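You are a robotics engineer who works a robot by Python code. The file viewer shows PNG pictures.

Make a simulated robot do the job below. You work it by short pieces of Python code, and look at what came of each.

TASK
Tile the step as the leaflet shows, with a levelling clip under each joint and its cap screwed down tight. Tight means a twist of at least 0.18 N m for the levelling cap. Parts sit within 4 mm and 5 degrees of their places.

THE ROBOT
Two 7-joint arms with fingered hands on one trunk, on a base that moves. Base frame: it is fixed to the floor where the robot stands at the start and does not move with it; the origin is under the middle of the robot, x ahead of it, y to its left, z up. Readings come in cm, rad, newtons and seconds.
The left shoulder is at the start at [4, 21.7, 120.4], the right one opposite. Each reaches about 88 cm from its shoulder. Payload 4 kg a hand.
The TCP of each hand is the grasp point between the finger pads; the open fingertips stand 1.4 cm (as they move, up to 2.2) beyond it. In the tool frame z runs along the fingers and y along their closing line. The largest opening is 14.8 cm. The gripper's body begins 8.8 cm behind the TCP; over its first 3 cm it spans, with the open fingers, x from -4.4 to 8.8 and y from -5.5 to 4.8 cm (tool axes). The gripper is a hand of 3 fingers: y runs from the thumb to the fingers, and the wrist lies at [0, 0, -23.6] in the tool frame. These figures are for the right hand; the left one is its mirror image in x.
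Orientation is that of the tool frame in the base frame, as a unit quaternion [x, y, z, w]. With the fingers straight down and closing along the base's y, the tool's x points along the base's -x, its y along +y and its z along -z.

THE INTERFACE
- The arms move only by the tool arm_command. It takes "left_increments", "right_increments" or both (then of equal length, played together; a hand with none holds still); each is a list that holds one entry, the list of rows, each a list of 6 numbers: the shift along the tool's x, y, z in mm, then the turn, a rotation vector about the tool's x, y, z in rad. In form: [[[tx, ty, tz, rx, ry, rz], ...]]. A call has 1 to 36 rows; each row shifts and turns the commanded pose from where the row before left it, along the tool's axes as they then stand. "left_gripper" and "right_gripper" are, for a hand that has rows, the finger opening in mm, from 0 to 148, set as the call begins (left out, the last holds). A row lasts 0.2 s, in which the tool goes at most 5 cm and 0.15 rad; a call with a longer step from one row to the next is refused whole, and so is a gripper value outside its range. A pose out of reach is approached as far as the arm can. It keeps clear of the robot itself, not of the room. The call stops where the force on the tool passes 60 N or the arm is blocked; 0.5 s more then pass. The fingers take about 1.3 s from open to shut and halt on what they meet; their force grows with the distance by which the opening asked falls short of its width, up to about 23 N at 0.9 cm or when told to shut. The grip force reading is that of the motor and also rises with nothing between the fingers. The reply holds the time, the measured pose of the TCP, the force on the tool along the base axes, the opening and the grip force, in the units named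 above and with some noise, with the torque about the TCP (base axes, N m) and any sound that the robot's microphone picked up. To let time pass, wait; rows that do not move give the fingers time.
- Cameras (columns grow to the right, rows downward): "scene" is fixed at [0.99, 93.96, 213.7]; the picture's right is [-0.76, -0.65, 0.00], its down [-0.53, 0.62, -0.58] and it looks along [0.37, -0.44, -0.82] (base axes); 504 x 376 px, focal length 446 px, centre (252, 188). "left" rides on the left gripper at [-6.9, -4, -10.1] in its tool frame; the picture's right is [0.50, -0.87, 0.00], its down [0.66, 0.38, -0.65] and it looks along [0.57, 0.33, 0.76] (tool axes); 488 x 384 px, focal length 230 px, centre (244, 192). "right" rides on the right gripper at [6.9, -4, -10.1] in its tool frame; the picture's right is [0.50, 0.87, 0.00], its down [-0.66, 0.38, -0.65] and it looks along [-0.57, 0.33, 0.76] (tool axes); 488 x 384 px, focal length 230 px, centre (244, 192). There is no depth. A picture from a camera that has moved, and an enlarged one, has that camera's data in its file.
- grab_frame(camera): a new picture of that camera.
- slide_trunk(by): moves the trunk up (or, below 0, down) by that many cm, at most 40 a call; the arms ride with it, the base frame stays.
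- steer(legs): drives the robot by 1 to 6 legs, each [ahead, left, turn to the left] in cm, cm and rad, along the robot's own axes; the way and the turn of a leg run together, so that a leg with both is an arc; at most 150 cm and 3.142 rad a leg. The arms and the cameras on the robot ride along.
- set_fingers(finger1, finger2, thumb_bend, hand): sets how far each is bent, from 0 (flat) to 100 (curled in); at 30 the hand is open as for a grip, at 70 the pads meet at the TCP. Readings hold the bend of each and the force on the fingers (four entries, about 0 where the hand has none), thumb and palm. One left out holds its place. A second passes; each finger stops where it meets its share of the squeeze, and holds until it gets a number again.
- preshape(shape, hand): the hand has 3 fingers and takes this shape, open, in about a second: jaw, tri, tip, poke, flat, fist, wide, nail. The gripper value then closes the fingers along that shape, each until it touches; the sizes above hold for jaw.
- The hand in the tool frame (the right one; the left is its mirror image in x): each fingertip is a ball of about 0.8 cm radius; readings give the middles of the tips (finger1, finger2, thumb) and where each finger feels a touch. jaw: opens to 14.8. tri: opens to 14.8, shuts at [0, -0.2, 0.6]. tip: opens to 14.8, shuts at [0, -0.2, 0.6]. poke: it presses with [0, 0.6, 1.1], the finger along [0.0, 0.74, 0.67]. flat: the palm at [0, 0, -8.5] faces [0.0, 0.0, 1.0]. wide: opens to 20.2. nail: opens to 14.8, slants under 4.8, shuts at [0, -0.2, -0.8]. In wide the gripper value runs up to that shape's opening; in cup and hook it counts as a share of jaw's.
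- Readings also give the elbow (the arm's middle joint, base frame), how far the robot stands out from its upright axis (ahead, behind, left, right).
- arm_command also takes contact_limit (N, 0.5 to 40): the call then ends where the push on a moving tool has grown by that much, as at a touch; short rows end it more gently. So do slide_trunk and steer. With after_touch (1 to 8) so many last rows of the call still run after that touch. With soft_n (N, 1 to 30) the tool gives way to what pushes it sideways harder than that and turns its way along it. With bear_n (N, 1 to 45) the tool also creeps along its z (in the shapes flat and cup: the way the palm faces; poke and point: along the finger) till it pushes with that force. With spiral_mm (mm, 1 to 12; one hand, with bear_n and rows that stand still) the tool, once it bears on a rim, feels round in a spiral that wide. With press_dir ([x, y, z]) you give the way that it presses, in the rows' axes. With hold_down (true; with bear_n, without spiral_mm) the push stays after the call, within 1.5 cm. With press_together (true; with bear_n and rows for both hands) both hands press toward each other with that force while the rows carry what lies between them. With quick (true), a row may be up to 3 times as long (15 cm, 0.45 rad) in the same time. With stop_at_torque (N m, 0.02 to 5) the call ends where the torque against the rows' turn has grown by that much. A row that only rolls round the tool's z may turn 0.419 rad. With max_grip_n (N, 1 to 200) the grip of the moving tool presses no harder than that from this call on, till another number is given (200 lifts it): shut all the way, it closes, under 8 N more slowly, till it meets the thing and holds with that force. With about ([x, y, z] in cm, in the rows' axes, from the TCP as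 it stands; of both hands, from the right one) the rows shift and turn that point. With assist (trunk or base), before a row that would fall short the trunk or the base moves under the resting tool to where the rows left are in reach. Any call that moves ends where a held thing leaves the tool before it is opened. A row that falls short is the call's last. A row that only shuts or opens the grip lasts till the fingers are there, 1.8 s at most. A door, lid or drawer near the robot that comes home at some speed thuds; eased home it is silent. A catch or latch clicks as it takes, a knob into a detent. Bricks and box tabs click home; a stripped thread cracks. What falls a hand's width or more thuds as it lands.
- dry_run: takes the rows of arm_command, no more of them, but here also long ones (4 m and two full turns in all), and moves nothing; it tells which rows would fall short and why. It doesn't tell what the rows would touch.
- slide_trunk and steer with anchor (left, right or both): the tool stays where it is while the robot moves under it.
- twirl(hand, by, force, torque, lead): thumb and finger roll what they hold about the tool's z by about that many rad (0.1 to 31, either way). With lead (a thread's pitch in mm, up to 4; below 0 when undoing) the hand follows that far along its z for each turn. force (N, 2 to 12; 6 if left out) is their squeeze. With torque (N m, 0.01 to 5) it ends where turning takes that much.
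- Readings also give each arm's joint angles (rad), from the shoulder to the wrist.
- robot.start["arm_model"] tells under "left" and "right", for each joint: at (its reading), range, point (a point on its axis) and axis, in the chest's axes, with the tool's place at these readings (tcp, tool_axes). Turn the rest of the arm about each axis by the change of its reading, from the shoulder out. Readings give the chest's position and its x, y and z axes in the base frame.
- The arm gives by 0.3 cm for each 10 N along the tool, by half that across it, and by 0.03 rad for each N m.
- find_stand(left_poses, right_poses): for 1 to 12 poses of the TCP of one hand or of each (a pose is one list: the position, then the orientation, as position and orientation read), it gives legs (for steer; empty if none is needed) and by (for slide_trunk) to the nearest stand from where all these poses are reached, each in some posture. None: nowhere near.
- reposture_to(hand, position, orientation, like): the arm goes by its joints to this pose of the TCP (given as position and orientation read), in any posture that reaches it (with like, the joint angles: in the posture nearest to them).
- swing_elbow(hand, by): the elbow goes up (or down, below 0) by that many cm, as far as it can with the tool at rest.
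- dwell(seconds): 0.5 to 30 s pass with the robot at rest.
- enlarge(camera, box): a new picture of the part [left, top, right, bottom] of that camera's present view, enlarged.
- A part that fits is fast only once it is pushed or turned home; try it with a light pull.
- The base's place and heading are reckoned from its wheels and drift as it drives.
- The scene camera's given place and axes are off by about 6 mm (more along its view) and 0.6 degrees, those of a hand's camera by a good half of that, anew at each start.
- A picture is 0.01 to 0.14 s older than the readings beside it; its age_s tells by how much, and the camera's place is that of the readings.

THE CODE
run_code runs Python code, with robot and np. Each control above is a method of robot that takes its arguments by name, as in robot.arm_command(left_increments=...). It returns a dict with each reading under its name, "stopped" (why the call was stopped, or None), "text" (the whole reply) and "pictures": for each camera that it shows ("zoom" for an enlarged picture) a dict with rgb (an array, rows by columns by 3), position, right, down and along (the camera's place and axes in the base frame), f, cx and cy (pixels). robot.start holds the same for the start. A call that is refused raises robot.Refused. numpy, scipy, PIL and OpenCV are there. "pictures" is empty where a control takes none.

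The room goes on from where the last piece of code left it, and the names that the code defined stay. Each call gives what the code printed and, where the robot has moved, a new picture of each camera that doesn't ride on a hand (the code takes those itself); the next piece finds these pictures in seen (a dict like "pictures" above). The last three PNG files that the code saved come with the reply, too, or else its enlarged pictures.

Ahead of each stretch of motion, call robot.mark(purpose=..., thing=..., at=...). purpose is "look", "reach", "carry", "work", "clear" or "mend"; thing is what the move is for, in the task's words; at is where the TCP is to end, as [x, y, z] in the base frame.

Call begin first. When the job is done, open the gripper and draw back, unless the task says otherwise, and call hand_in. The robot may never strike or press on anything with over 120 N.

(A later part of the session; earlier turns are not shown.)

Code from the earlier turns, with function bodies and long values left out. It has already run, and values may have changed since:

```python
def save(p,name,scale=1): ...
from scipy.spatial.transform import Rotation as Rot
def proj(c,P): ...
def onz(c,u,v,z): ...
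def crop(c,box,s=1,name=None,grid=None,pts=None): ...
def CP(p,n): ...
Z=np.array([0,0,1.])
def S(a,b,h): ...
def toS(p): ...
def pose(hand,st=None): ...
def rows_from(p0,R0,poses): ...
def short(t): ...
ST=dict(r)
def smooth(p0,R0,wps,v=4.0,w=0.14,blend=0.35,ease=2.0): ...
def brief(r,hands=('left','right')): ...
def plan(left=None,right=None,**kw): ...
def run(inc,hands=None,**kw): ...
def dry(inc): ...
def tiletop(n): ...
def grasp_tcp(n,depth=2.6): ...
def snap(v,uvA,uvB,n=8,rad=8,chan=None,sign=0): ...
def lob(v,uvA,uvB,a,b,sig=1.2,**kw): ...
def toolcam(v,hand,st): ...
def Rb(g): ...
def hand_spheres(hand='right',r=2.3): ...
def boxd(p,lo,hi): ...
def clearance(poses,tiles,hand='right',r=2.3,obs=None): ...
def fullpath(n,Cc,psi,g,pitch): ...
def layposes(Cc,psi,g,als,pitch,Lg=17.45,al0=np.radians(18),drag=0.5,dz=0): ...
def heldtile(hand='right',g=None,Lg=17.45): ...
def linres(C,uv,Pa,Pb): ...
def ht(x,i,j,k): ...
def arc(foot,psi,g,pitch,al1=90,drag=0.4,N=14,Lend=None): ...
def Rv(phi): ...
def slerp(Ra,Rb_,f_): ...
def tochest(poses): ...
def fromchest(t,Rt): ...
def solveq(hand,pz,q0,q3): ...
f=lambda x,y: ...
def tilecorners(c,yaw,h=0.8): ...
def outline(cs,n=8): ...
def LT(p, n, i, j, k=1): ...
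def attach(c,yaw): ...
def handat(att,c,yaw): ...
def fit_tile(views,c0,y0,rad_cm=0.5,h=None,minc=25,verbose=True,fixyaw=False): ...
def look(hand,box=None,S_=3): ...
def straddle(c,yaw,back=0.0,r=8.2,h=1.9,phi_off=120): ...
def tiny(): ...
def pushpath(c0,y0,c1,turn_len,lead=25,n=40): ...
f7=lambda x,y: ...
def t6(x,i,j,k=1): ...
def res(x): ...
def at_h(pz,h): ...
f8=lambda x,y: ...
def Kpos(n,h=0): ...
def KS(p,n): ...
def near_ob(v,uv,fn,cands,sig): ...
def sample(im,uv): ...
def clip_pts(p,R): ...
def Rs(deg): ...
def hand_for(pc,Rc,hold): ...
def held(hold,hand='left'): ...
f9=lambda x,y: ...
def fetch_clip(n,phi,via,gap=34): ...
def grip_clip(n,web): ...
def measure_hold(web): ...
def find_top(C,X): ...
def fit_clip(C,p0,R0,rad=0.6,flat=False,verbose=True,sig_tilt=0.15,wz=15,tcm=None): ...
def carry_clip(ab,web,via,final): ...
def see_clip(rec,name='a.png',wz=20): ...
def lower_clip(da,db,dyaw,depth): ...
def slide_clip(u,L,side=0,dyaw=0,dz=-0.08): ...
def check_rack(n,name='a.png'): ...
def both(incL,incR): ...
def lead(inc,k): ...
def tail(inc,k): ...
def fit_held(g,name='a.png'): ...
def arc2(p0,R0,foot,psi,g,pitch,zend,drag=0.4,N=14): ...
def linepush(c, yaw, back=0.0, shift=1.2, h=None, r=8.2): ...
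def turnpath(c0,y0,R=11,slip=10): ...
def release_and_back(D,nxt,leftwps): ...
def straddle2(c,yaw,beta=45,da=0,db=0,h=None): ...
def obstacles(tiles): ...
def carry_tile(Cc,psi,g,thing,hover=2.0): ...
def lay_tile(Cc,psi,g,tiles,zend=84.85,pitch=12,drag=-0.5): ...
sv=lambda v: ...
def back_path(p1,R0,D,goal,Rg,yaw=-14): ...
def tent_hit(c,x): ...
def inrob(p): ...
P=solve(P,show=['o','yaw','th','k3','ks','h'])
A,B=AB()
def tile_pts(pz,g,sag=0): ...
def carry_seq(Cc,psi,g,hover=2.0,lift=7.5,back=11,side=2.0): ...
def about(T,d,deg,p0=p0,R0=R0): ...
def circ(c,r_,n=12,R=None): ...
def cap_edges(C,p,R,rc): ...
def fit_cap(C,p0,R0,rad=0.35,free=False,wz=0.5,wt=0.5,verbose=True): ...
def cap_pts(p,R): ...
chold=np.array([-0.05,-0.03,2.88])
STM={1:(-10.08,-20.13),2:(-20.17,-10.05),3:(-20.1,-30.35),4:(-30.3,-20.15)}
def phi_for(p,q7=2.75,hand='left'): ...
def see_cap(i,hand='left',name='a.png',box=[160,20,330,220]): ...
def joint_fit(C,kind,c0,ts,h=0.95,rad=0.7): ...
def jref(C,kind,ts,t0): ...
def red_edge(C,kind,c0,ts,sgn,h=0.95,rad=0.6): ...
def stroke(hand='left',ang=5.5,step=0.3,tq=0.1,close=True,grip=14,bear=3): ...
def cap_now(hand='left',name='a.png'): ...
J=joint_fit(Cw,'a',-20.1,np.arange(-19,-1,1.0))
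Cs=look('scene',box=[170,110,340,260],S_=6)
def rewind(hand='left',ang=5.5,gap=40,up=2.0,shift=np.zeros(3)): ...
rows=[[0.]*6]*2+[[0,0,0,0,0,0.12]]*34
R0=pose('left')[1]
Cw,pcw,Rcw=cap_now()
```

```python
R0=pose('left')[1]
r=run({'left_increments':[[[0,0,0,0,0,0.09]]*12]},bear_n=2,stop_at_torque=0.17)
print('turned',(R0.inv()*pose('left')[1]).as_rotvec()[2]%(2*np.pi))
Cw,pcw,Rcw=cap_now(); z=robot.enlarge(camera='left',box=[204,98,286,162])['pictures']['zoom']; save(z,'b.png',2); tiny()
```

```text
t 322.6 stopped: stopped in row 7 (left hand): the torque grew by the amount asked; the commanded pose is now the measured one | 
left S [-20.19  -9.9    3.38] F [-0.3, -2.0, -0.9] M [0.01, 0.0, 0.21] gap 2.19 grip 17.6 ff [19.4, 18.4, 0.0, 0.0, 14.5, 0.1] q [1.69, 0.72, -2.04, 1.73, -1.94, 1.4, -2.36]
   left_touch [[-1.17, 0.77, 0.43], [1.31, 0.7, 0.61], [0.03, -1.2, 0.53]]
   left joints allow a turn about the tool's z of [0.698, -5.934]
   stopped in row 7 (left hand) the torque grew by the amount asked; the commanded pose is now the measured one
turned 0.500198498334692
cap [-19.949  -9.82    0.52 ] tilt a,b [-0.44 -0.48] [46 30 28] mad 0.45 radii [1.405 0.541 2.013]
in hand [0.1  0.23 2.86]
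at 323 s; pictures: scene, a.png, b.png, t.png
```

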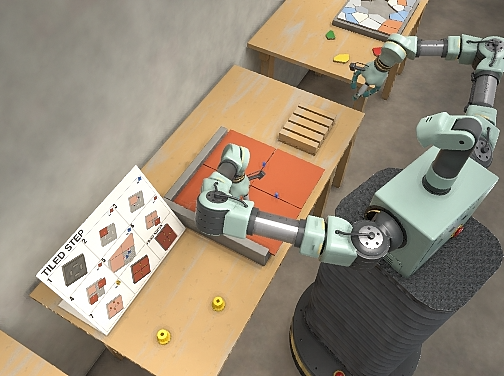

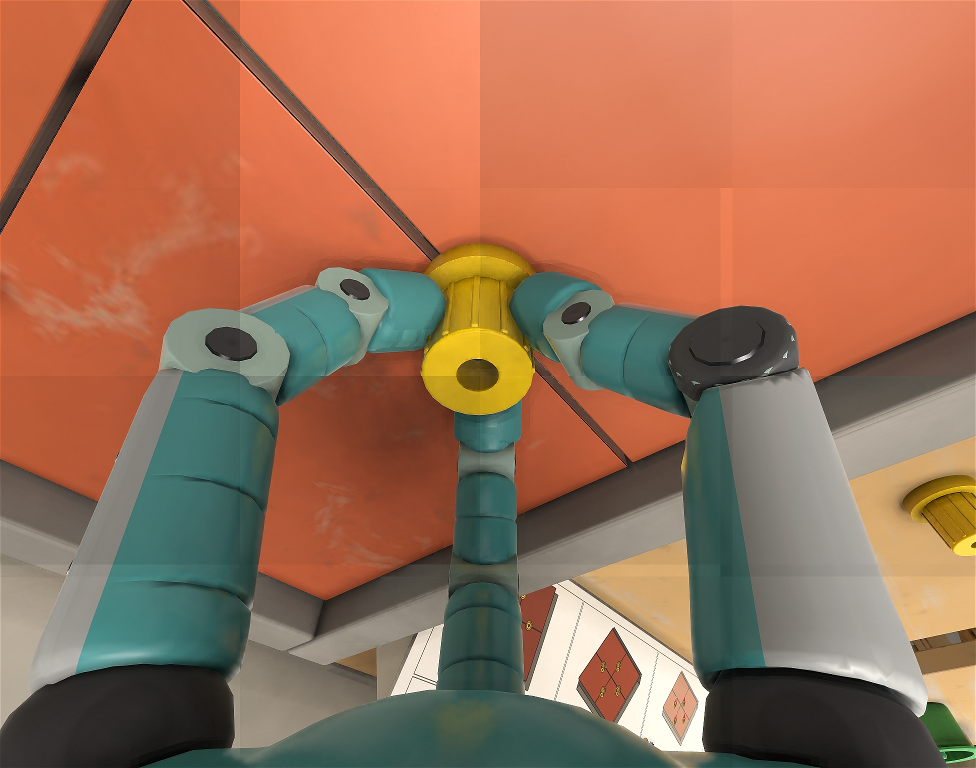

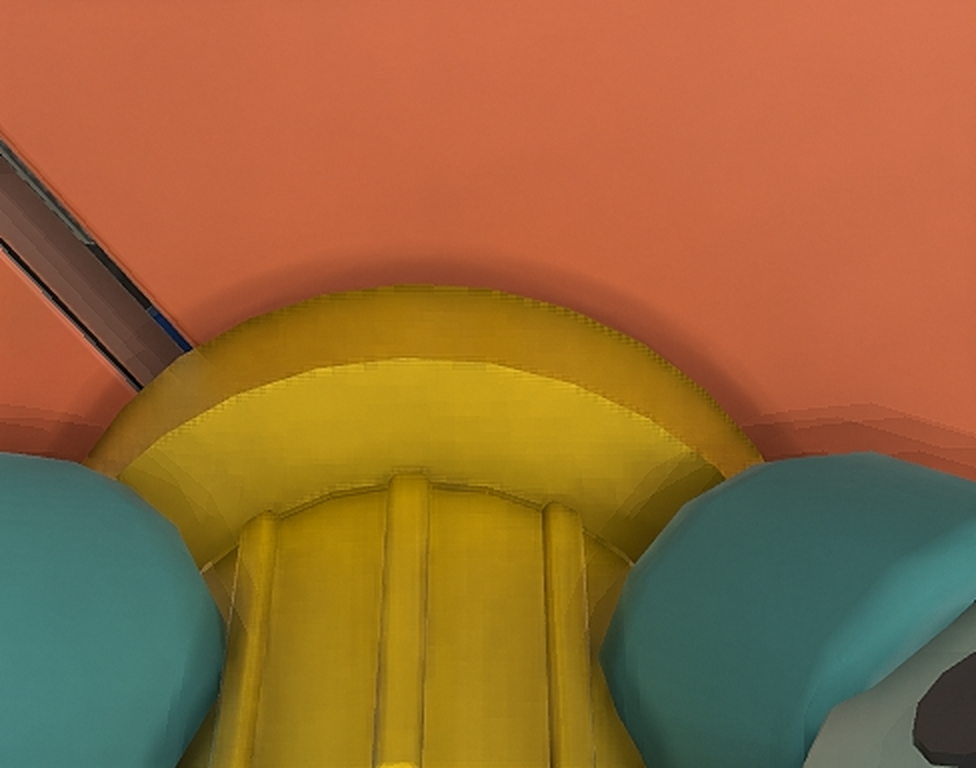

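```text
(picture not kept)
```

```python
R0=pose('left')[1]
r=run({'left_increments':[[[0,0,0,0,0,0.04]]*4]},stop_at_torque=0.06)
print('turned',(R0.inv()*pose('left')[1]).as_rotvec()[2])
print([robot.grab_frame(camera='left').get('left_moment') for i in range(4)])
tiny()
```

```text
t 323.8 stopped: stopped in row 2 (left hand): the torque grew by the amount asked; the commanded pose is now the measured one | 
left S [-20.23  -9.81   3.39] F [-0.8, -0.9, 1.2] M [-0.01, 0.03, 0.28] gap 2.22 grip 17.5 ff [20.3, 18.6, 0.0, 0.0, 14.7, 0.0] q [1.7, 0.71, -2.04, 1.72, -1.93, 1.4, -2.4]
   left_touch [[-1.32, 0.73, 0.52], [1.05, 0.78, 0.6], [-0.08, -1.2, 0.49]]
   left joints allow a turn about the tool's z of [0.524, -5.934]
   stopped in row 2 (left hand) the torque grew by the amount asked; the commanded pose is now the measured one
turned 0.03678035108446891
[None, None, None, None]
at 324 s; pictures: scene, t.png
```

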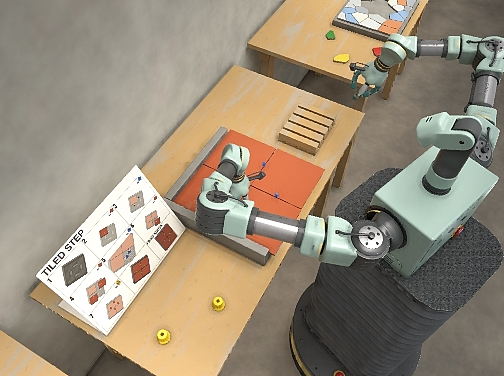

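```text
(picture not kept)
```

```python
def phi_now(hand='left'):
    y=pose(hand)[1].apply([0,1,0]); return np.degrees(np.arctan2(y@B,y@A))
def turn_path(p0,ph0,pts,phs,**kw):
    return plan(left=[(p,Rv(f)) for p,f in zip(pts,phs)],**kw)
def fetch_cap(n,ph,thing):
    pl,Rl=pose('left'); f0=phi_now(); f0=f0-360 if f0>ph+20 else f0
    g=CP(P,n)-Z*0.5; top=pl.copy(); top[2]=P['oz']+10; over=g.copy(); over[2]=P['oz']+9
    mid=(top+over)/2; mid[2]=P['oz']+10.5
    inc=lead(turn_path(pl,f0,[top,mid,over,g],[f0+0.1*(ph-f0),f0+0.5*(ph-f0),f0+0.9*(ph-f0),ph],v=4.0,w=0.148,ease=2.5,blend=0.45),2)
    t=robot.dry_run(**inc)['text']; print(f0,len(inc['left_increments'][0]),short(t))
    if 'every row' not in t: return None
    robot.mark(purpose='reach',thing=thing,at=g.round(1).tolist()); run(inc,left_gripper=42)
    C=look('left',box=[150,60,340,230],S_=6); pc,Rc=fit_cap(C,CP(P,n)-Z*3.46,Rot.identity(),rad=0.5,wt=100); pl,Rl=pose('left'); print('in hand',Rl.inv().apply(pc-pl).round(2))
    crop(C,[0,0,1140,1020],0.6,'a.png',pts=[proj(C,x) for x in cap_pts(pc,Rc)]); return C,pc
print(phi_now())
out=fetch_cap(2,135,'second levelling cap')
Cs=look('scene',box=[170,110,340,260],S_=6); save(Cs,'b.png')
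for c_ in [(-10,-10),(-30.25,-10.03),(-10,-30.25),(-30.3,-30.3)]: fit_tile([Cs],c_,0,rad_cm=0.3)
tiny()
```

```text
-11.168242531189971
-11.168242531189971 23 every row is in reach
t 330.1 stopped: None | 
left S [-31.55  21.57  -1.68] F [0.5, 0.0, 0.9] M [0.02, 0.05, -0.03] gap 4.22 grip 0.1 ff [0.0, 0.0, 0.1, 0.0, 0.1, 0.1] q [1.73, 1.63, -2.19, 2.05, -2.19, 1.38, -0.36]
   left joints allow a turn about the tool's z of [2.618, -3.316]
cap [-31.948  21.419  -4.554] tilt a,b [0.57 0.2 ] [47 30 31] mad 0.52 radii [1.405 0.541 2.013]
in hand [0.39 0.18 2.87]
tile [-10.028 -10.   ] yaw -0.00 {3: (23, -0.001)} mad 0.001
tile [-30.273 -10.026] yaw -0.33 {0: (2, -0.0), 1: (24, 0.002), 3: (2, 0.055)} mad 0.004
tile [-10.03  -30.161] yaw -0.06 {2: (24, -0.001), 3: (24, 0.0)} mad 0.001
tile [-30.248 -30.191] yaw -0.98 {1: (24, -0.001), 2: (24, 0.001)} mad 0.001
at 330 s; pictures: scene, a.png, b.png, t.png
```

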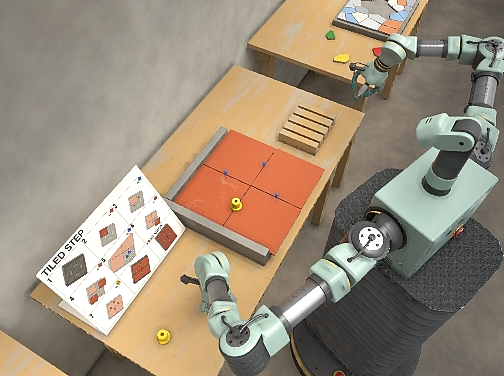

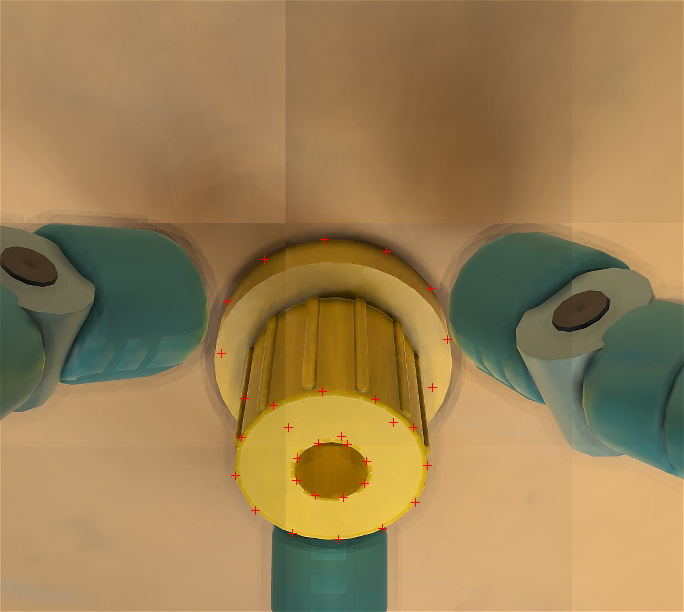

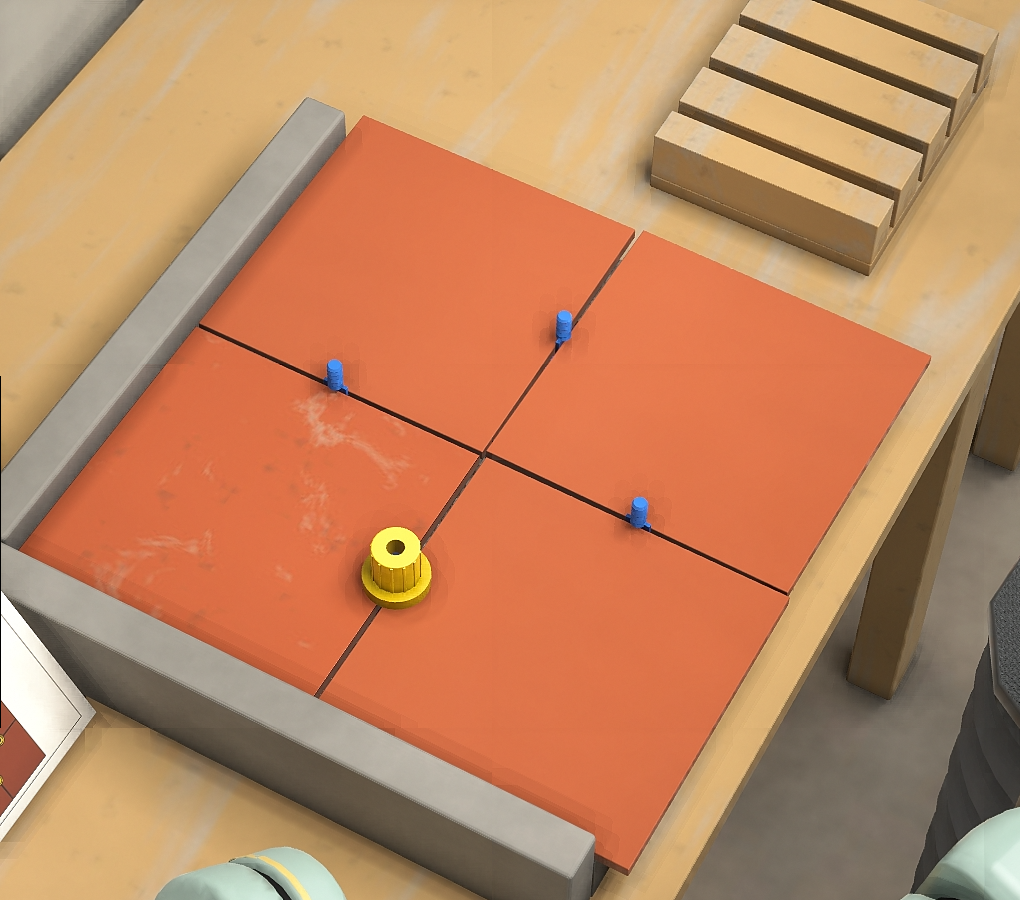

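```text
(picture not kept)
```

```python
CAMT=np.array([-6.36,-3.96,-9.95])
def inhand(C,pc,hand='left'): return pose(hand)[1].inv().apply(pc-C['position'])+CAMT*([1,1,1] if hand=='left' else [-1,1,1])
def grip_cap(C,pc,zt=2.85):
    d=inhand(C,pc); print('offset',d.round(2)); d=np.array([d[0],d[1],d[2]-zt])*10
    r=run({'left_increments':[[[float(d[0]),float(d[1]),float(d[2]),0,0,0]]+[[0.]*6]*4]},left_gripper=0,max_grip_n=12)
    C=look('left',box=[150,60,340,230],S_=6); pl,Rl=pose('left'); pc,Rc=fit_cap(C,pl+Rl.apply(chold),Rot.identity(),rad=0.5); h=inhand(C,pc); print('held',h.round(2)); return h
def carry_cap(i,gap=5.6):
    a,b=STM[i]; ph,qq=phi_for(S(a,b,5),2.85); f0=phi_now()%360; pl,Rl=pose('left'); tp=S(a,b,3.1+chold[2]+gap)-Rv(ph).apply([chold[0],chold[1],0])
    top=pl.copy(); top[2]=P['oz']+11.5; mid=(top+tp)/2; mid[2]=P['oz']+12.3
    inc=turn_path(pl,f0,[top,mid,tp],[f0+0.15*(ph-f0),f0+0.57*(ph-f0),ph],v=3.8,w=0.148,ease=2.5,blend=0.45)
    t=robot.dry_run(**inc)['text']; print(ph,len(inc['left_increments'][0]),short(t))
    if 'every row' not in t: return None
    robot.mark(purpose='carry',thing='levelling cap',at=S(a,b,5.0).round(1).tolist()); run(inc)
    C=look('left',S_=4); pl,Rl=pose('left'); pc,Rc=fit_cap(C,pl+Rl.apply(chold),Rot.identity(),rad=0.5); print('held',inhand(C,pc).round(2))
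    X=S(a,b,3.1); t=find_top(C,X); print(t, None if t is None else toS(onz(C,t[0],t[1],X[2])))
    c=proj(C,S(a,b,2.4)); crop(C,[c[0]-70,c[1]-70,c[0]+70,c[1]+70],5,'a.png',grid=10,pts=[] if t is None else [t]); crop(C,[0,0,1952,1536],0.4,'b.png'); return C,pc,t
chold=grip_cap(*out)
if max(abs(chold[0]),abs(chold[1]))<0.3 and 2<ST['left_finger_gap']<2.8: Cw,pcw,tt=carry_cap(4)
tiny()
```

```text
offset [0.38 0.15 2.74]
t 331.5 stopped: None | 
left S [-31.92  21.55  -1.51] F [-0.1, -0.2, 0.8] M [0.01, 0.0, -0.04] gap 2.25 grip 12.2 ff [10.0, 10.5, 0.0, 0.1, 10.2, 0.0] q [1.73, 1.64, -2.19, 2.06, -2.2, 1.39, -0.35]
   left_mean force [-0.01, -0.1, 0.22]
   left_touch [[-1.21, 0.78, 0.5], [1.11, 0.72, 0.67], [-0.05, -1.31, 0.47]]
   right_mean force [-0.09, -0.16, 0.01]
   left joints allow a turn about the tool's z of [2.618, -3.316]
cap [-32.038  21.497  -4.46 ] tilt a,b [ 0.57 -0.06] [46 30 29] mad 0.60 radii [1.405 0.541 2.013]
held [-0.04  0.08  2.8 ]
272.66138291862484 20 every row is in reach
t 336.1 stopped: None | 
left S [-30.56 -20.27  11.54] F [0.1, 0.4, -0.5] M [0.0, -0.02, 0.03] gap 2.25 grip 12.0 ff [10.2, 11.0, 0.1, 0.0, 10.1, 0.0] q [1.56, 0.53, -1.56, 1.96, -2.21, 1.93, 2.78]
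   left_touch [[-1.26, 0.83, 0.52], [1.07, 0.68, 0.59], [0.04, -1.26, 0.49]]
   left joints allow a turn about the tool's z of [5.934, -0.698]
cap [-30.308 -20.343   8.697] tilt a,b [-0.75  0.46] [47 30 30] mad 0.55 radii [1.405 0.541 2.013]
held [-0.03  0.1   2.79]
[977.068 451.303] [-30.358 -20.063   3.1  ]
at 336 s; pictures: scene, a.png, b.png, t.png
```

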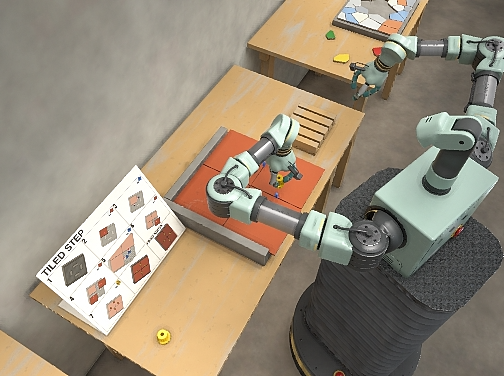

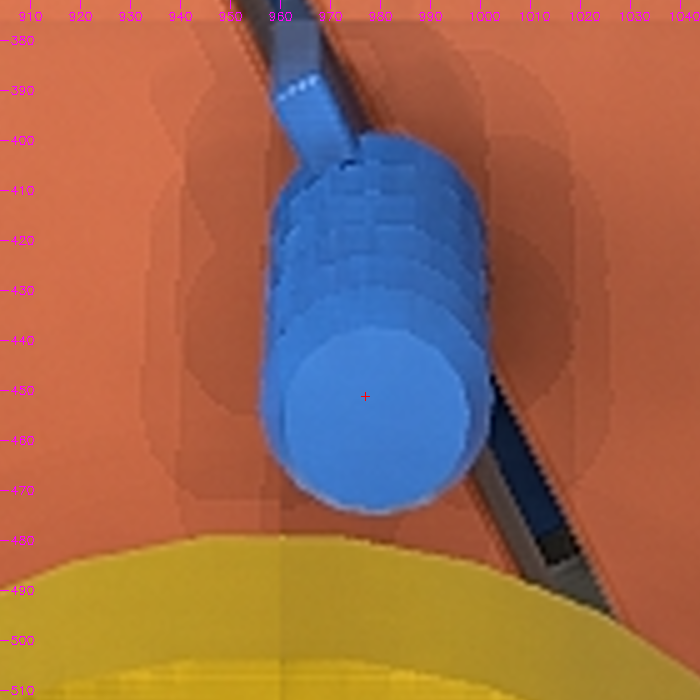

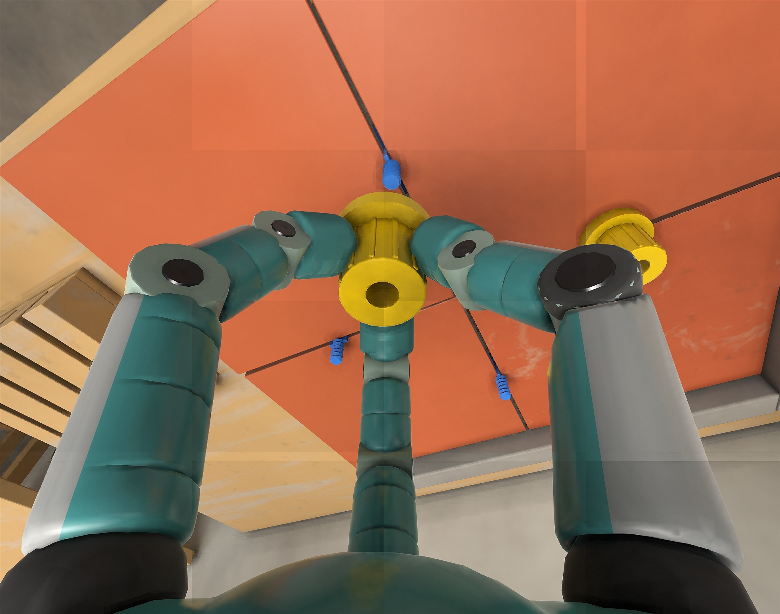

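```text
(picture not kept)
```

```python
def lin_at(E,t0): return float(np.polyval(np.polyfit(E[:,0],E[:,1],1),t0)) if len(E)>3 and np.ptp(E[:,0])>2 else (float(E[:,1].mean()) if len(E) else None)
st=onz(Cw,979.2,456,P['oz']+3.1); print(toS(st),toS(st)-toS(pcw))
def refs4(C):
    ra=joint_fit(C,'a',-20.1,np.arange(-40,-1,0.7)); ra=np.c_[ra[:,0],ra[:,1:].mean(1)]
    e=red_edge(C,'a',-40.3,np.arange(-39,-22,0.7),-1)
    return lin_at(ra[ra[:,0]<-21],-28), lin_at(ra[ra[:,0]>-19],-6), lin_at(e,-30), jref(C,'b',np.arange(-38,-21,0.4),-31)
ref1=refs4(Cw); print(ref1); s1=toS(st)
d=st-pcw; d[2]+=0.6; pl,Rl=pose('left')
r=run(plan(left=[(pl+d*[1,1,0.4],Rl),(pl+d,Rl)],v=1.1,ease=2))
Cw=look('left',S_=4); pl,Rl=pose('left'); pcw,Rcw=fit_cap(Cw,pl+Rl.apply(chold),Rot.identity(),rad=0.5)
ref2=refs4(Cw); print(ref2); print([None if (u is None or v is None) else round(s1[k]+v-u-toS(pcw)[k],3) for u,v,k in zip(ref1,ref2,(0,0,0,1))])
crop(Cw,[0,0,1952,1536],0.4,'b.png'); tiny()
```

```text
[-30.252 -20.07    3.1  ] [ 0.056  0.273 -5.597]
(-20.022874212184863, -19.99511507936509, -40.10752469408815, -20.037884615384616)
t 337.9 stopped: None | 
left S [-30.36 -20.05   6.59] F [-0.1, 0.0, 0.0] M [-0.01, -0.01, 0.01] gap 2.24 grip 12.4 ff [10.1, 11.0, 0.0, 0.0, 9.9, 0.1] q [1.46, 0.54, -1.59, 1.96, -2.28, 1.86, 2.8]
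   left_touch [[-1.27, 0.78, 0.48], [1.09, 0.71, 0.62], [0.1, -1.27, 0.48]]
   left joints allow a turn about the tool's z of [6.109, -0.698]
cap [-30.178 -20.172   3.771] tilt a,b [-0.62  0.33] [46 30 29] mad 0.48 radii [1.405 0.541 2.013]
(-20.024951841728484, -20.02932211319032, -40.05989795918367, -20.13192536006228)
[np.float64(-0.076), np.float64(-0.108), np.float64(-0.027), np.float64(0.008)]
at 338 s; pictures: scene, b.png, t.png
```

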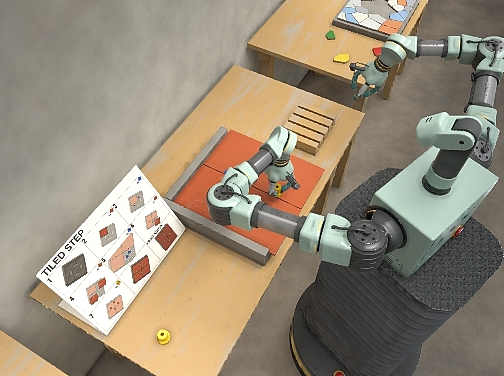

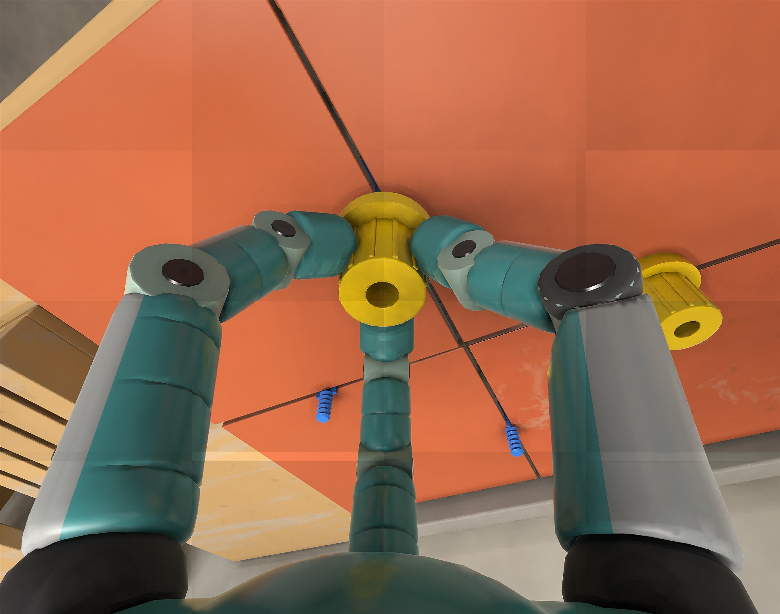

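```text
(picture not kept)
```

```python
def stroke(hand='left',ang=5.6,step=0.36,tq=0.12,close=True,grip=10,bear=2.5,off=(0,0),shift=(0,0,0),tail_=None):
    n=int(np.ceil((ang-step)/step)); angs=[step/2]+[(ang-step)/n]*n+[step/2] if tail_ is None else tail_
    o=np.array([off[0],off[1],0.]); rows=[[float(v*10) for v in shift]+[0,0,0],[0.]*6] if close else []
    for a in angs: d=(o-Rot.from_rotvec([0,0,a]).apply(o))*10; rows.append([float(d[0]),float(d[1]),0,0,0,float(a)])
    R0=pose(hand)[1]; z0=pose(hand)[0][2]; kw={hand+'_gripper':0,'max_grip_n':grip} if close else {}
    r=run({hand+'_increments':[rows]},bear_n=bear,stop_at_torque=tq,**kw); tn=(R0.inv()*pose(hand)[1]).as_rotvec()[2]%(2*np.pi)
    print('dz %.2f'%(pose(hand)[0][2]-z0),'turned %.2f'%tn); return r,tn
def cap_in_hand(hand='left',name=None):
    C=look(hand,box=[150,60,340,230],S_=6); pl,Rl=pose(hand); pc,Rc=fit_cap(C,pl+Rl.apply([0,0,2.75]),Rot.identity(),rad=0.5); h=inhand(C,pc,hand); print('cap in hand',h.round(2))
    if name: crop(C,[0,0,1140,1020],0.6,name,pts=[proj(C,x) for x in cap_pts(pc,Rc)])
    return h
pl,Rl=pose('left'); q=pl-A*0.06
r=run(plan(left=[(q-Z*0.2,Rl),(q-Z*2.6,Rl)],v=0.25,ease=0),contact_limit=3)
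h=cap_in_hand(name='a.png'); hb=toS(pose('left')[0])[2]-h[2]; print('cap bottom',hb); TOT=0
if r['stopped'] and hb<2.55:
    robot.mark(purpose='work',thing='screw the levelling cap down',at=S(*STM[4],3.6).round(1).tolist())
    r,tn=stroke(ang=5.8,close=False,off=h[:2]*0.8); TOT+=tn; h=cap_in_hand(name='b.png')
tiny()
```

```text
t 340.4 stopped: stopped in row 10 (left hand): the force on the tool changed by as much as was asked; the commanded pose now lies on the row's line, as far along as the tool got | 
left S [-30.5  -20.     5.04] F [-0.6, 0.3, 0.5] M [-0.01, -0.04, -0.01] gap 2.23 grip 12.8 ff [10.7, 11.3, 0.0, 0.0, 10.0, 0.0] q [1.43, 0.54, -1.6, 1.95, -2.31, 1.84, 2.8]
   left_touch [[-1.14, 0.91, 0.48], [1.1, 0.68, 0.57], [-0.04, -1.3, 0.49]]
   left joints allow a turn about the tool's z of [6.109, -0.524]
   stopped in row 10 (left hand) the force on the tool changed by as much as was asked; the commanded pose now lies on the row's line, as far along as the tool got
cap [-30.223 -20.157   2.216] tilt a,b [-0.5   0.39] [47 30 30] mad 0.48 radii [1.405 0.541 2.013]
cap in hand [-0.02  0.13  2.75]
cap bottom 2.286862232424671
t 344.8 stopped: None | 
left S [-30.58 -19.96   4.5 ] F [0.2, 0.5, 2.5] M [-0.04, -0.01, 0.0] gap 2.32 grip 11.7 ff [11.8, 11.7, 0.0, 0.0, 10.2, 0.0] q [1.88, 0.39, -2.25, 1.95, -1.79, 1.12, -2.69]
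   left_touch [[-1.18, 0.84, 0.52], [1.11, 0.82, 0.64], [0.03, -1.28, 0.52]]
   left joints allow a turn about the tool's z of [0.349, -6.283]
dz -0.54 turned 5.80
cap [-30.358 -20.067   1.689] tilt a,b [-0.5  -0.06] [46 30 27] mad 0.33 radii [1.405 0.541 2.013]
cap in hand [-0.05  0.13  2.75]
at 345 s; pictures: scene, a.png, b.png, t.png
```

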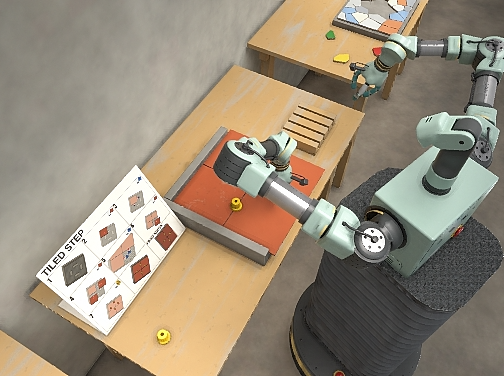

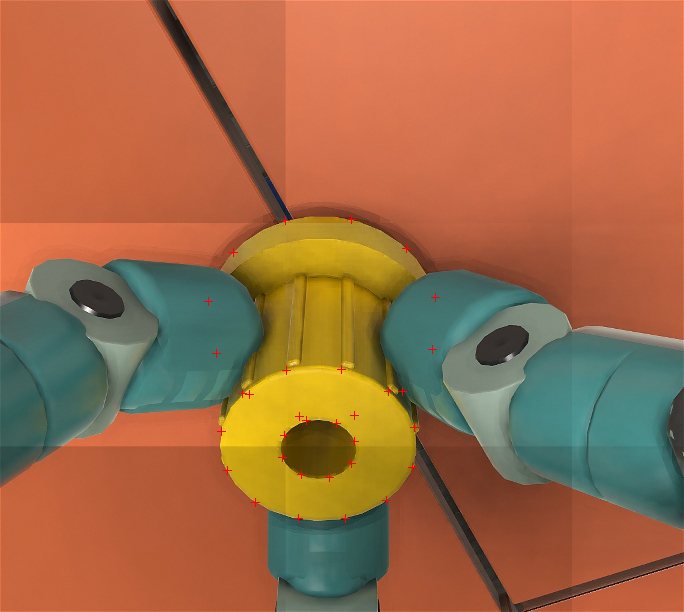

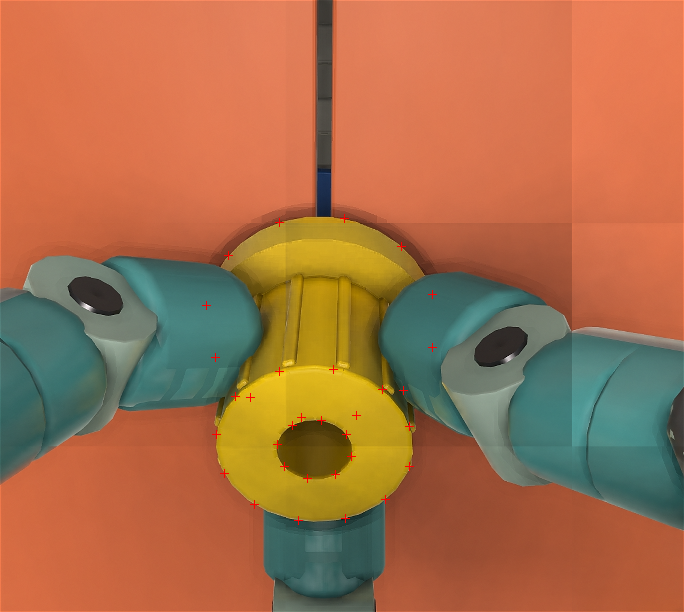

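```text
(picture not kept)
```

```python
def run_down(n,hand='left',ang=5.8):
    global TOT
    for i in range(n):
        rewind(hand,ang=ang,up=1.0); h=cap_in_hand(hand)
        r,tn=stroke(hand,ang=ang,off=h[:2]*0.5,shift=(h[0]*0.5,h[1]*0.5,np.clip(h[2]-2.8,-0.2,0.2))); TOT+=tn; print('TOTAL',TOT)
        if r['stopped'] or np.hypot(*r[hand+'_wrist_force'][:2])>5: break
    return r
r=run_down(3); h=cap_in_hand(name='a.png')
Cs=look('scene',box=[170,110,340,260],S_=6); save(Cs,'b.png')
for c_ in [(-30.25,-10.03),(-10,-30.25),(-30.3,-30.3)]: fit_tile([Cs],c_,0,rad_cm=0.3)
tiny()
```

```text
t 349.7 stopped: None | 
left S [-30.48 -19.95   4.63] F [0.1, -0.2, -0.1] M [0.02, -0.02, 0.02] gap 4.12 grip 0.1 ff [0.1, 0.0, 0.0, 0.0, 0.0, 0.0] q [1.37, 0.54, -1.54, 1.95, -2.37, 1.91, 2.76]
   left joints allow a turn about the tool's z of [6.109, -0.524]
cap [-30.343 -20.085   1.972] tilt a,b [-0.66  0.38] [46 30 30] mad 0.51 radii [1.405 0.541 2.013]
cap in hand [0.08 0.27 2.84]
t 354.5 stopped: None | 
left S [-30.62 -20.11   4.11] F [0.4, 1.4, 2.3] M [0.04, 0.0, 0.0] gap 2.49 grip 9.2 ff [6.2, 6.1, 0.0, 0.0, 5.8, 0.1] q [1.86, 0.39, -2.23, 1.94, -1.81, 1.14, -2.69]
   left_touch [[-1.09, 0.72, 0.48], [1.21, 0.66, 0.43], [-0.1, -1.26, 0.44]]
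   left joints allow a turn about the tool's z of [0.349, -6.283]
dz -0.52 turned 5.79
TOTAL 11.589398068082879
t 359.3 stopped: None | 
left S [-30.57 -20.11   4.46] F [-0.4, -0.4, 0.3] M [-0.01, 0.03, 0.04] gap 4.17 grip 0.1 ff [0.1, 0.0, 0.0, 0.0, 0.0, 0.1] q [1.34, 0.53, -1.48, 1.94, -2.42, 1.97, 2.72]
   left joints allow a turn about the tool's z of [6.109, -0.524]
cap [-30.151 -20.1     1.426] tilt a,b [-0.5   0.33] [46 30 30] mad 0.57 radii [1.405 0.541 2.013]
cap in hand [ 0.04 -0.    2.79]
t 365.7 stopped: None | 
left S [-30.69 -20.13   3.92] F [-1.6, -2.0, 2.2] M [-0.02, 0.02, 0.0] gap 2.42 grip 10.3 ff [9.0, 9.5, 0.0, 0.0, 8.4, 0.0] q [1.85, 0.4, -2.21, 1.95, -1.83, 1.16, -2.7]
   left_touch [[-1.06, 0.65, 0.45], [1.35, 0.81, 0.49], [0.02, -1.23, 0.45]]
   left joints allow a turn about the tool's z of [0.349, -6.283]
dz -0.54 turned 5.80
TOTAL 17.38785199316331
t 370.6 stopped: None | 
left S [-30.52 -20.15   3.98] F [-0.2, 0.2, 0.5] M [0.01, 0.0, -0.02] gap 4.06 grip 0.0 ff [0.0, 0.0, 0.1, 0.0, 0.0, 0.1] q [1.3, 0.53, -1.44, 1.94, -2.47, 2.01, 2.69]
   left joints allow a turn about the tool's z of [6.109, -0.524]
cap [-30.069 -20.062   1.108] tilt a,b [-0.5   0.25] [45 30 31] mad 0.50 radii [1.405 0.541 2.013]
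cap in hand [0.16 0.03 2.76]
t 377.0 stopped: None | 
left S [-30.5  -20.1    3.49] F [0.9, 1.7, 2.1] M [0.06, -0.03, 0.02] gap 2.41 grip 10.1 ff [7.6, 8.5, 0.1, 0.0, 10.9, 0.0] q [1.83, 0.4, -2.2, 1.93, -1.84, 1.17, -2.7]
   left_touch [[-1.31, 0.59, 0.47], [1.13, 0.53, 0.49], [0.02, -1.3, 0.51]]
   left joints allow a turn about the tool's z of [0.349, -6.283]
dz -0.49 turned 5.80
TOTAL 23.188295211021334
cap [-30.175 -20.104   0.911] tilt a,b [-1.34 -0.18] [46 30 27] mad 0.41 radii [1.405 0.541 2.013]
cap in hand [ 0.02 -0.03  2.65]
tile [-30.271 -10.033] yaw -0.35 {0: (2, 0.0), 1: (19, 0.001), 3: (1, 0.025)} mad 0.001
tile [-10.032 -30.163] yaw -0.05 {2: (18, -0.002), 3: (24, -0.0)} mad 0.002
tile [-30.251 -30.203] yaw -0.94 {1: (18, -0.001), 2: (17, -0.002), 3: (1, 0.037)} mad 0.002
at 377 s; pictures: scene, a.png, b.png, t.png
```

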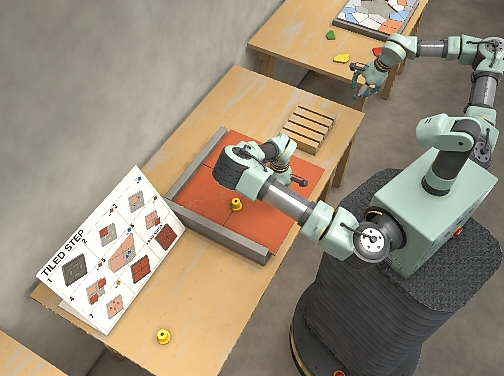

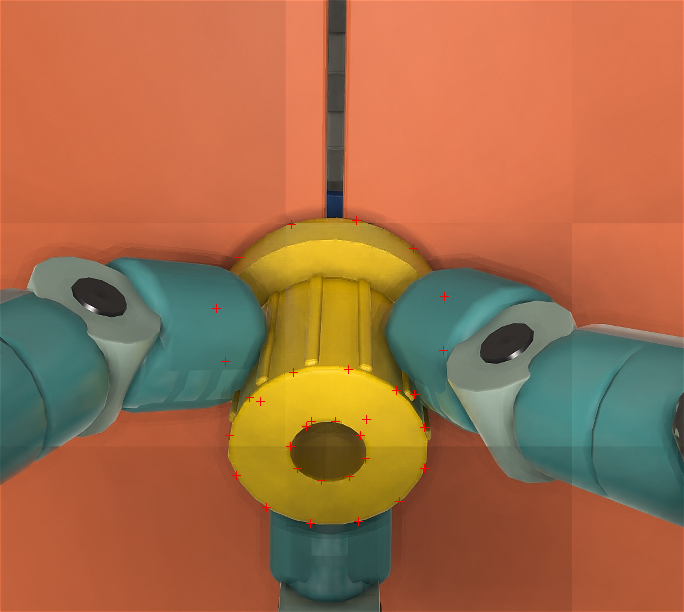

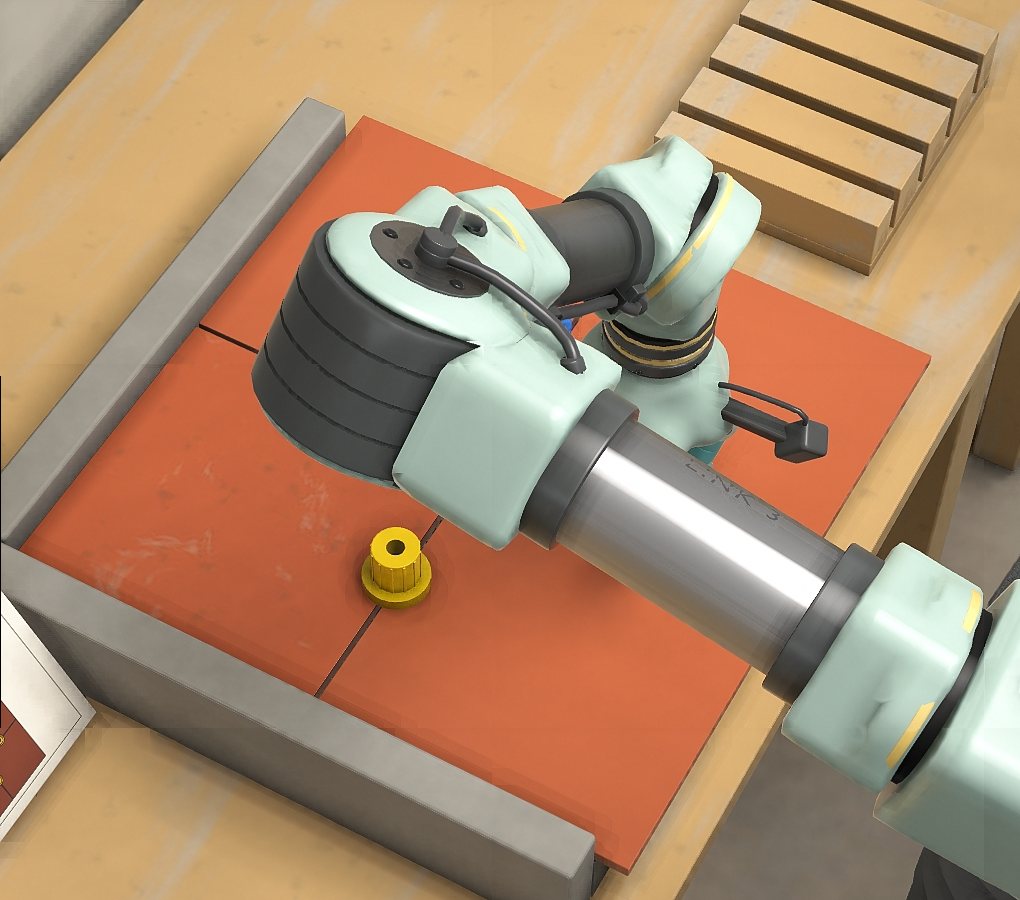

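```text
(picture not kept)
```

```python
def tighten(hand='left',back=4.2,fast=6,slow=26):
    global TOT
    rewind(hand,ang=back,up=1.0); h=cap_in_hand(hand)
    r,tn=stroke(hand,tq=0.23,grip=18,bear=2,off=h[:2]*0.5,shift=(h[0]*0.5,h[1]*0.5,np.clip(h[2]-2.7,-0.2,0.2)),tail_=[0.1]+[0.2]*fast+[0.085]*slow); TOT+=tn; print('TOTAL',TOT); return r
r=tighten(); h=cap_in_hand(name='a.png'); tiny()
```

```text
t 381.0 stopped: None | 
left S [-30.54 -20.17   3.72] F [0.2, 0.7, 0.5] M [0.01, -0.03, 0.01] gap 4.01 grip 0.0 ff [0.0, 0.1, 0.0, 0.0, 0.1, 0.1] q [1.46, 0.53, -1.68, 1.94, -2.26, 1.75, 1.26]
   left joints allow a turn about the tool's z of [4.538, -2.269]
cap [-30.341 -20.394   0.935] tilt a,b [0.13 0.37] [44 30 31] mad 0.44 radii [1.405 0.541 2.013]
cap in hand [-0.02 -0.06  2.76]
t 389.6 stopped: stopped in row 27 (left hand): the torque grew by the amount asked; the commanded pose is now the measured one | 
left S [-30.36 -20.09   3.36] F [0.6, 0.2, 0.9] M [0.02, 0.02, 0.19] gap 2.45 grip 17.7 ff [18.4, 17.6, 0.1, 0.1, 14.2, 0.1] q [1.73, 0.45, -2.05, 1.93, -1.97, 1.35, -1.28]
   left_touch [[-1.13, 0.64, 0.52], [1.16, 0.67, 0.52], [-0.14, -1.34, 0.53]]
   left joints allow a turn about the tool's z of [1.745, -4.887]
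   stopped in row 27 (left hand) the torque grew by the amount asked; the commanded pose is now the measured one
dz -0.36 turned 2.72
TOTAL 25.912385802897585
cap [-30.304 -19.934   0.743] tilt a,b [-0.05 -0.82] [45 30 29] mad 0.46 radii [1.405 0.541 2.013]
cap in hand [ 0.04 -0.04  2.55]
at 390 s; pictures: scene, a.png, t.png
```

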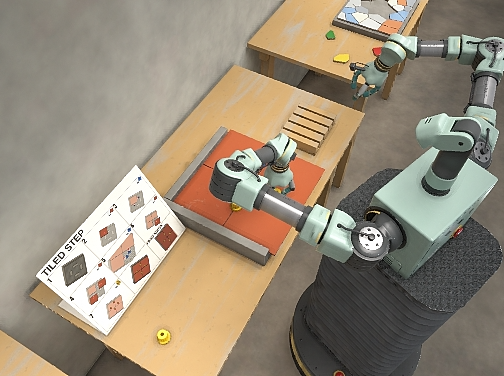

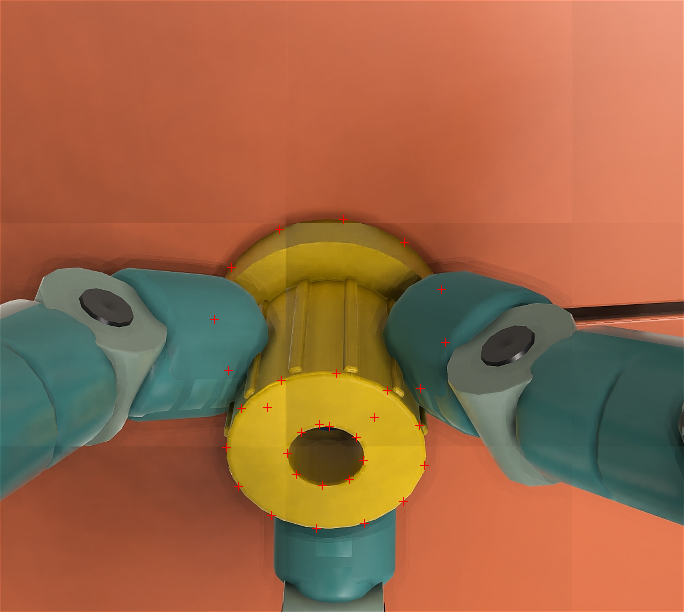

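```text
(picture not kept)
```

```python
def nip(hand='left',tq=0.08):
    R0=pose(hand)[1]; r=run({hand+'_increments':[[[0,0,0,0,0,0.035]]*6]},stop_at_torque=tq); print('turned',(R0.inv()*pose(hand)[1]).as_rotvec()[2]); return r
r=nip(); tiny()
```

```text
t 391.0 stopped: stopped in row 4 (left hand): the torque grew by the amount asked; the commanded pose is now the measured one | 
left S [-30.33 -20.06   3.36] F [0.5, 1.5, -1.6] M [-0.01, 0.02, 0.23] gap 2.41 grip 18.0 ff [17.9, 15.3, 0.0, 0.1, 13.9, 0.0] q [1.73, 0.45, -2.06, 1.93, -1.96, 1.34, -1.36]
   left_touch [[-1.14, 0.64, 0.49], [1.19, 0.62, 0.49], [0.05, -1.28, 0.52]]
   left joints allow a turn about the tool's z of [1.745, -5.061]
   stopped in row 4 (left hand) the torque grew by the amount asked; the commanded pose is now the measured one
turned 0.08592828019228707
at 391 s; pictures: scene, t.png
```

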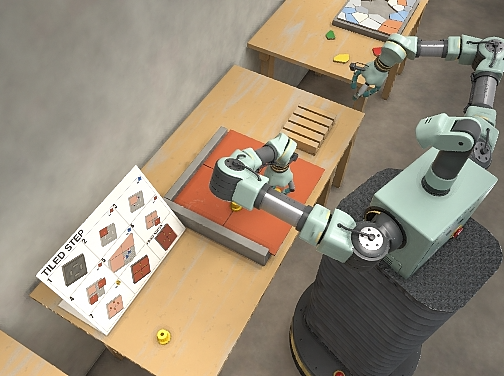

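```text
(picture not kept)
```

```python
out=fetch_cap(3,160,'third levelling cap')
Cs=look('scene',box=[170,110,340,260],S_=6); save(Cs,'b.png')
for c_ in [(-30.25,-10.03),(-10,-30.25),(-30.3,-30.3)]: fit_tile([Cs],c_,0,rad_cm=0.3)
tiny()
```

```text
20.0079008437801 23 every row is in reach
t 397.0 stopped: None | 
left S [-22.93  37.86  -1.43] F [-0.5, 0.4, -0.9] M [0.0, -0.02, 0.0] gap 4.32 grip 0.0 ff [0.0, 0.0, 0.0, 0.1, 0.1, 0.0] q [1.78, 1.56, -2.24, 1.32, -1.82, 1.32, -0.64]
   left joints allow a turn about the tool's z of [2.269, -3.491]
cap [-22.896  37.845  -4.525] tilt a,b [0.53 0.39] [46 30 31] mad 0.62 radii [1.405 0.541 2.013]
in hand [ 0.01 -0.02  3.1 ]
tile [-30.271 -10.018] yaw -0.32 {0: (2, -0.0), 1: (24, 0.002), 3: (2, 0.06)} mad 0.002
tile [-10.031 -30.162] yaw -0.05 {2: (24, -0.001), 3: (24, -0.0)} mad 0.001
tile [-30.26  -30.214] yaw -0.93 {1: (24, -0.0), 2: (24, -0.001)} mad 0.002
at 397 s; pictures: scene, a.png, b.png, t.png
```

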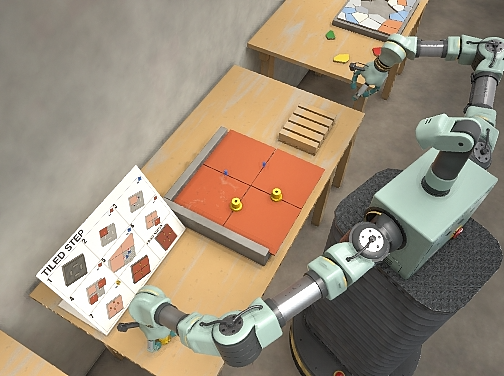

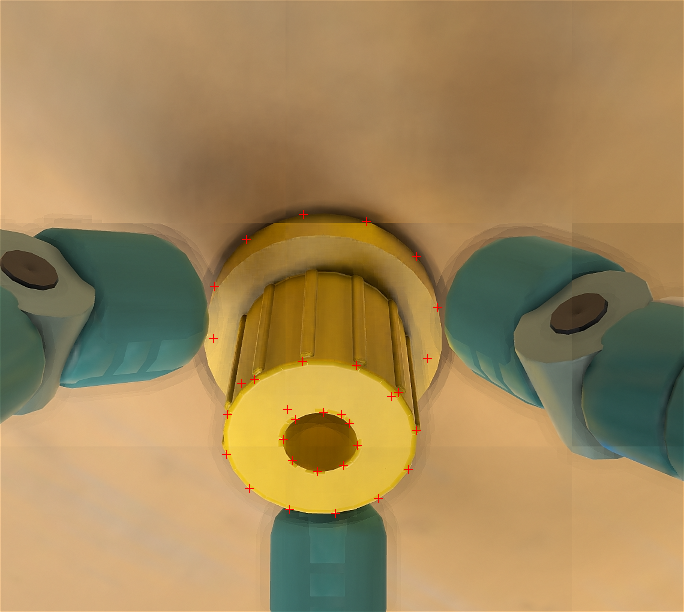

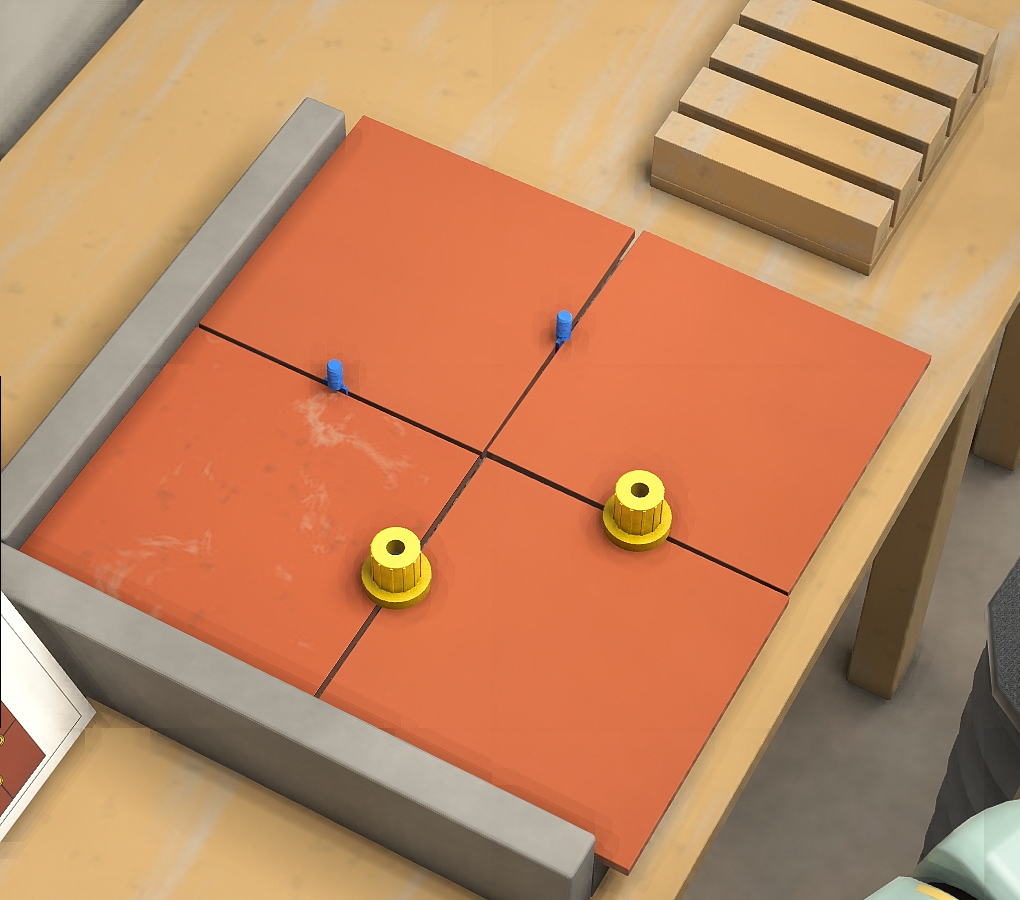

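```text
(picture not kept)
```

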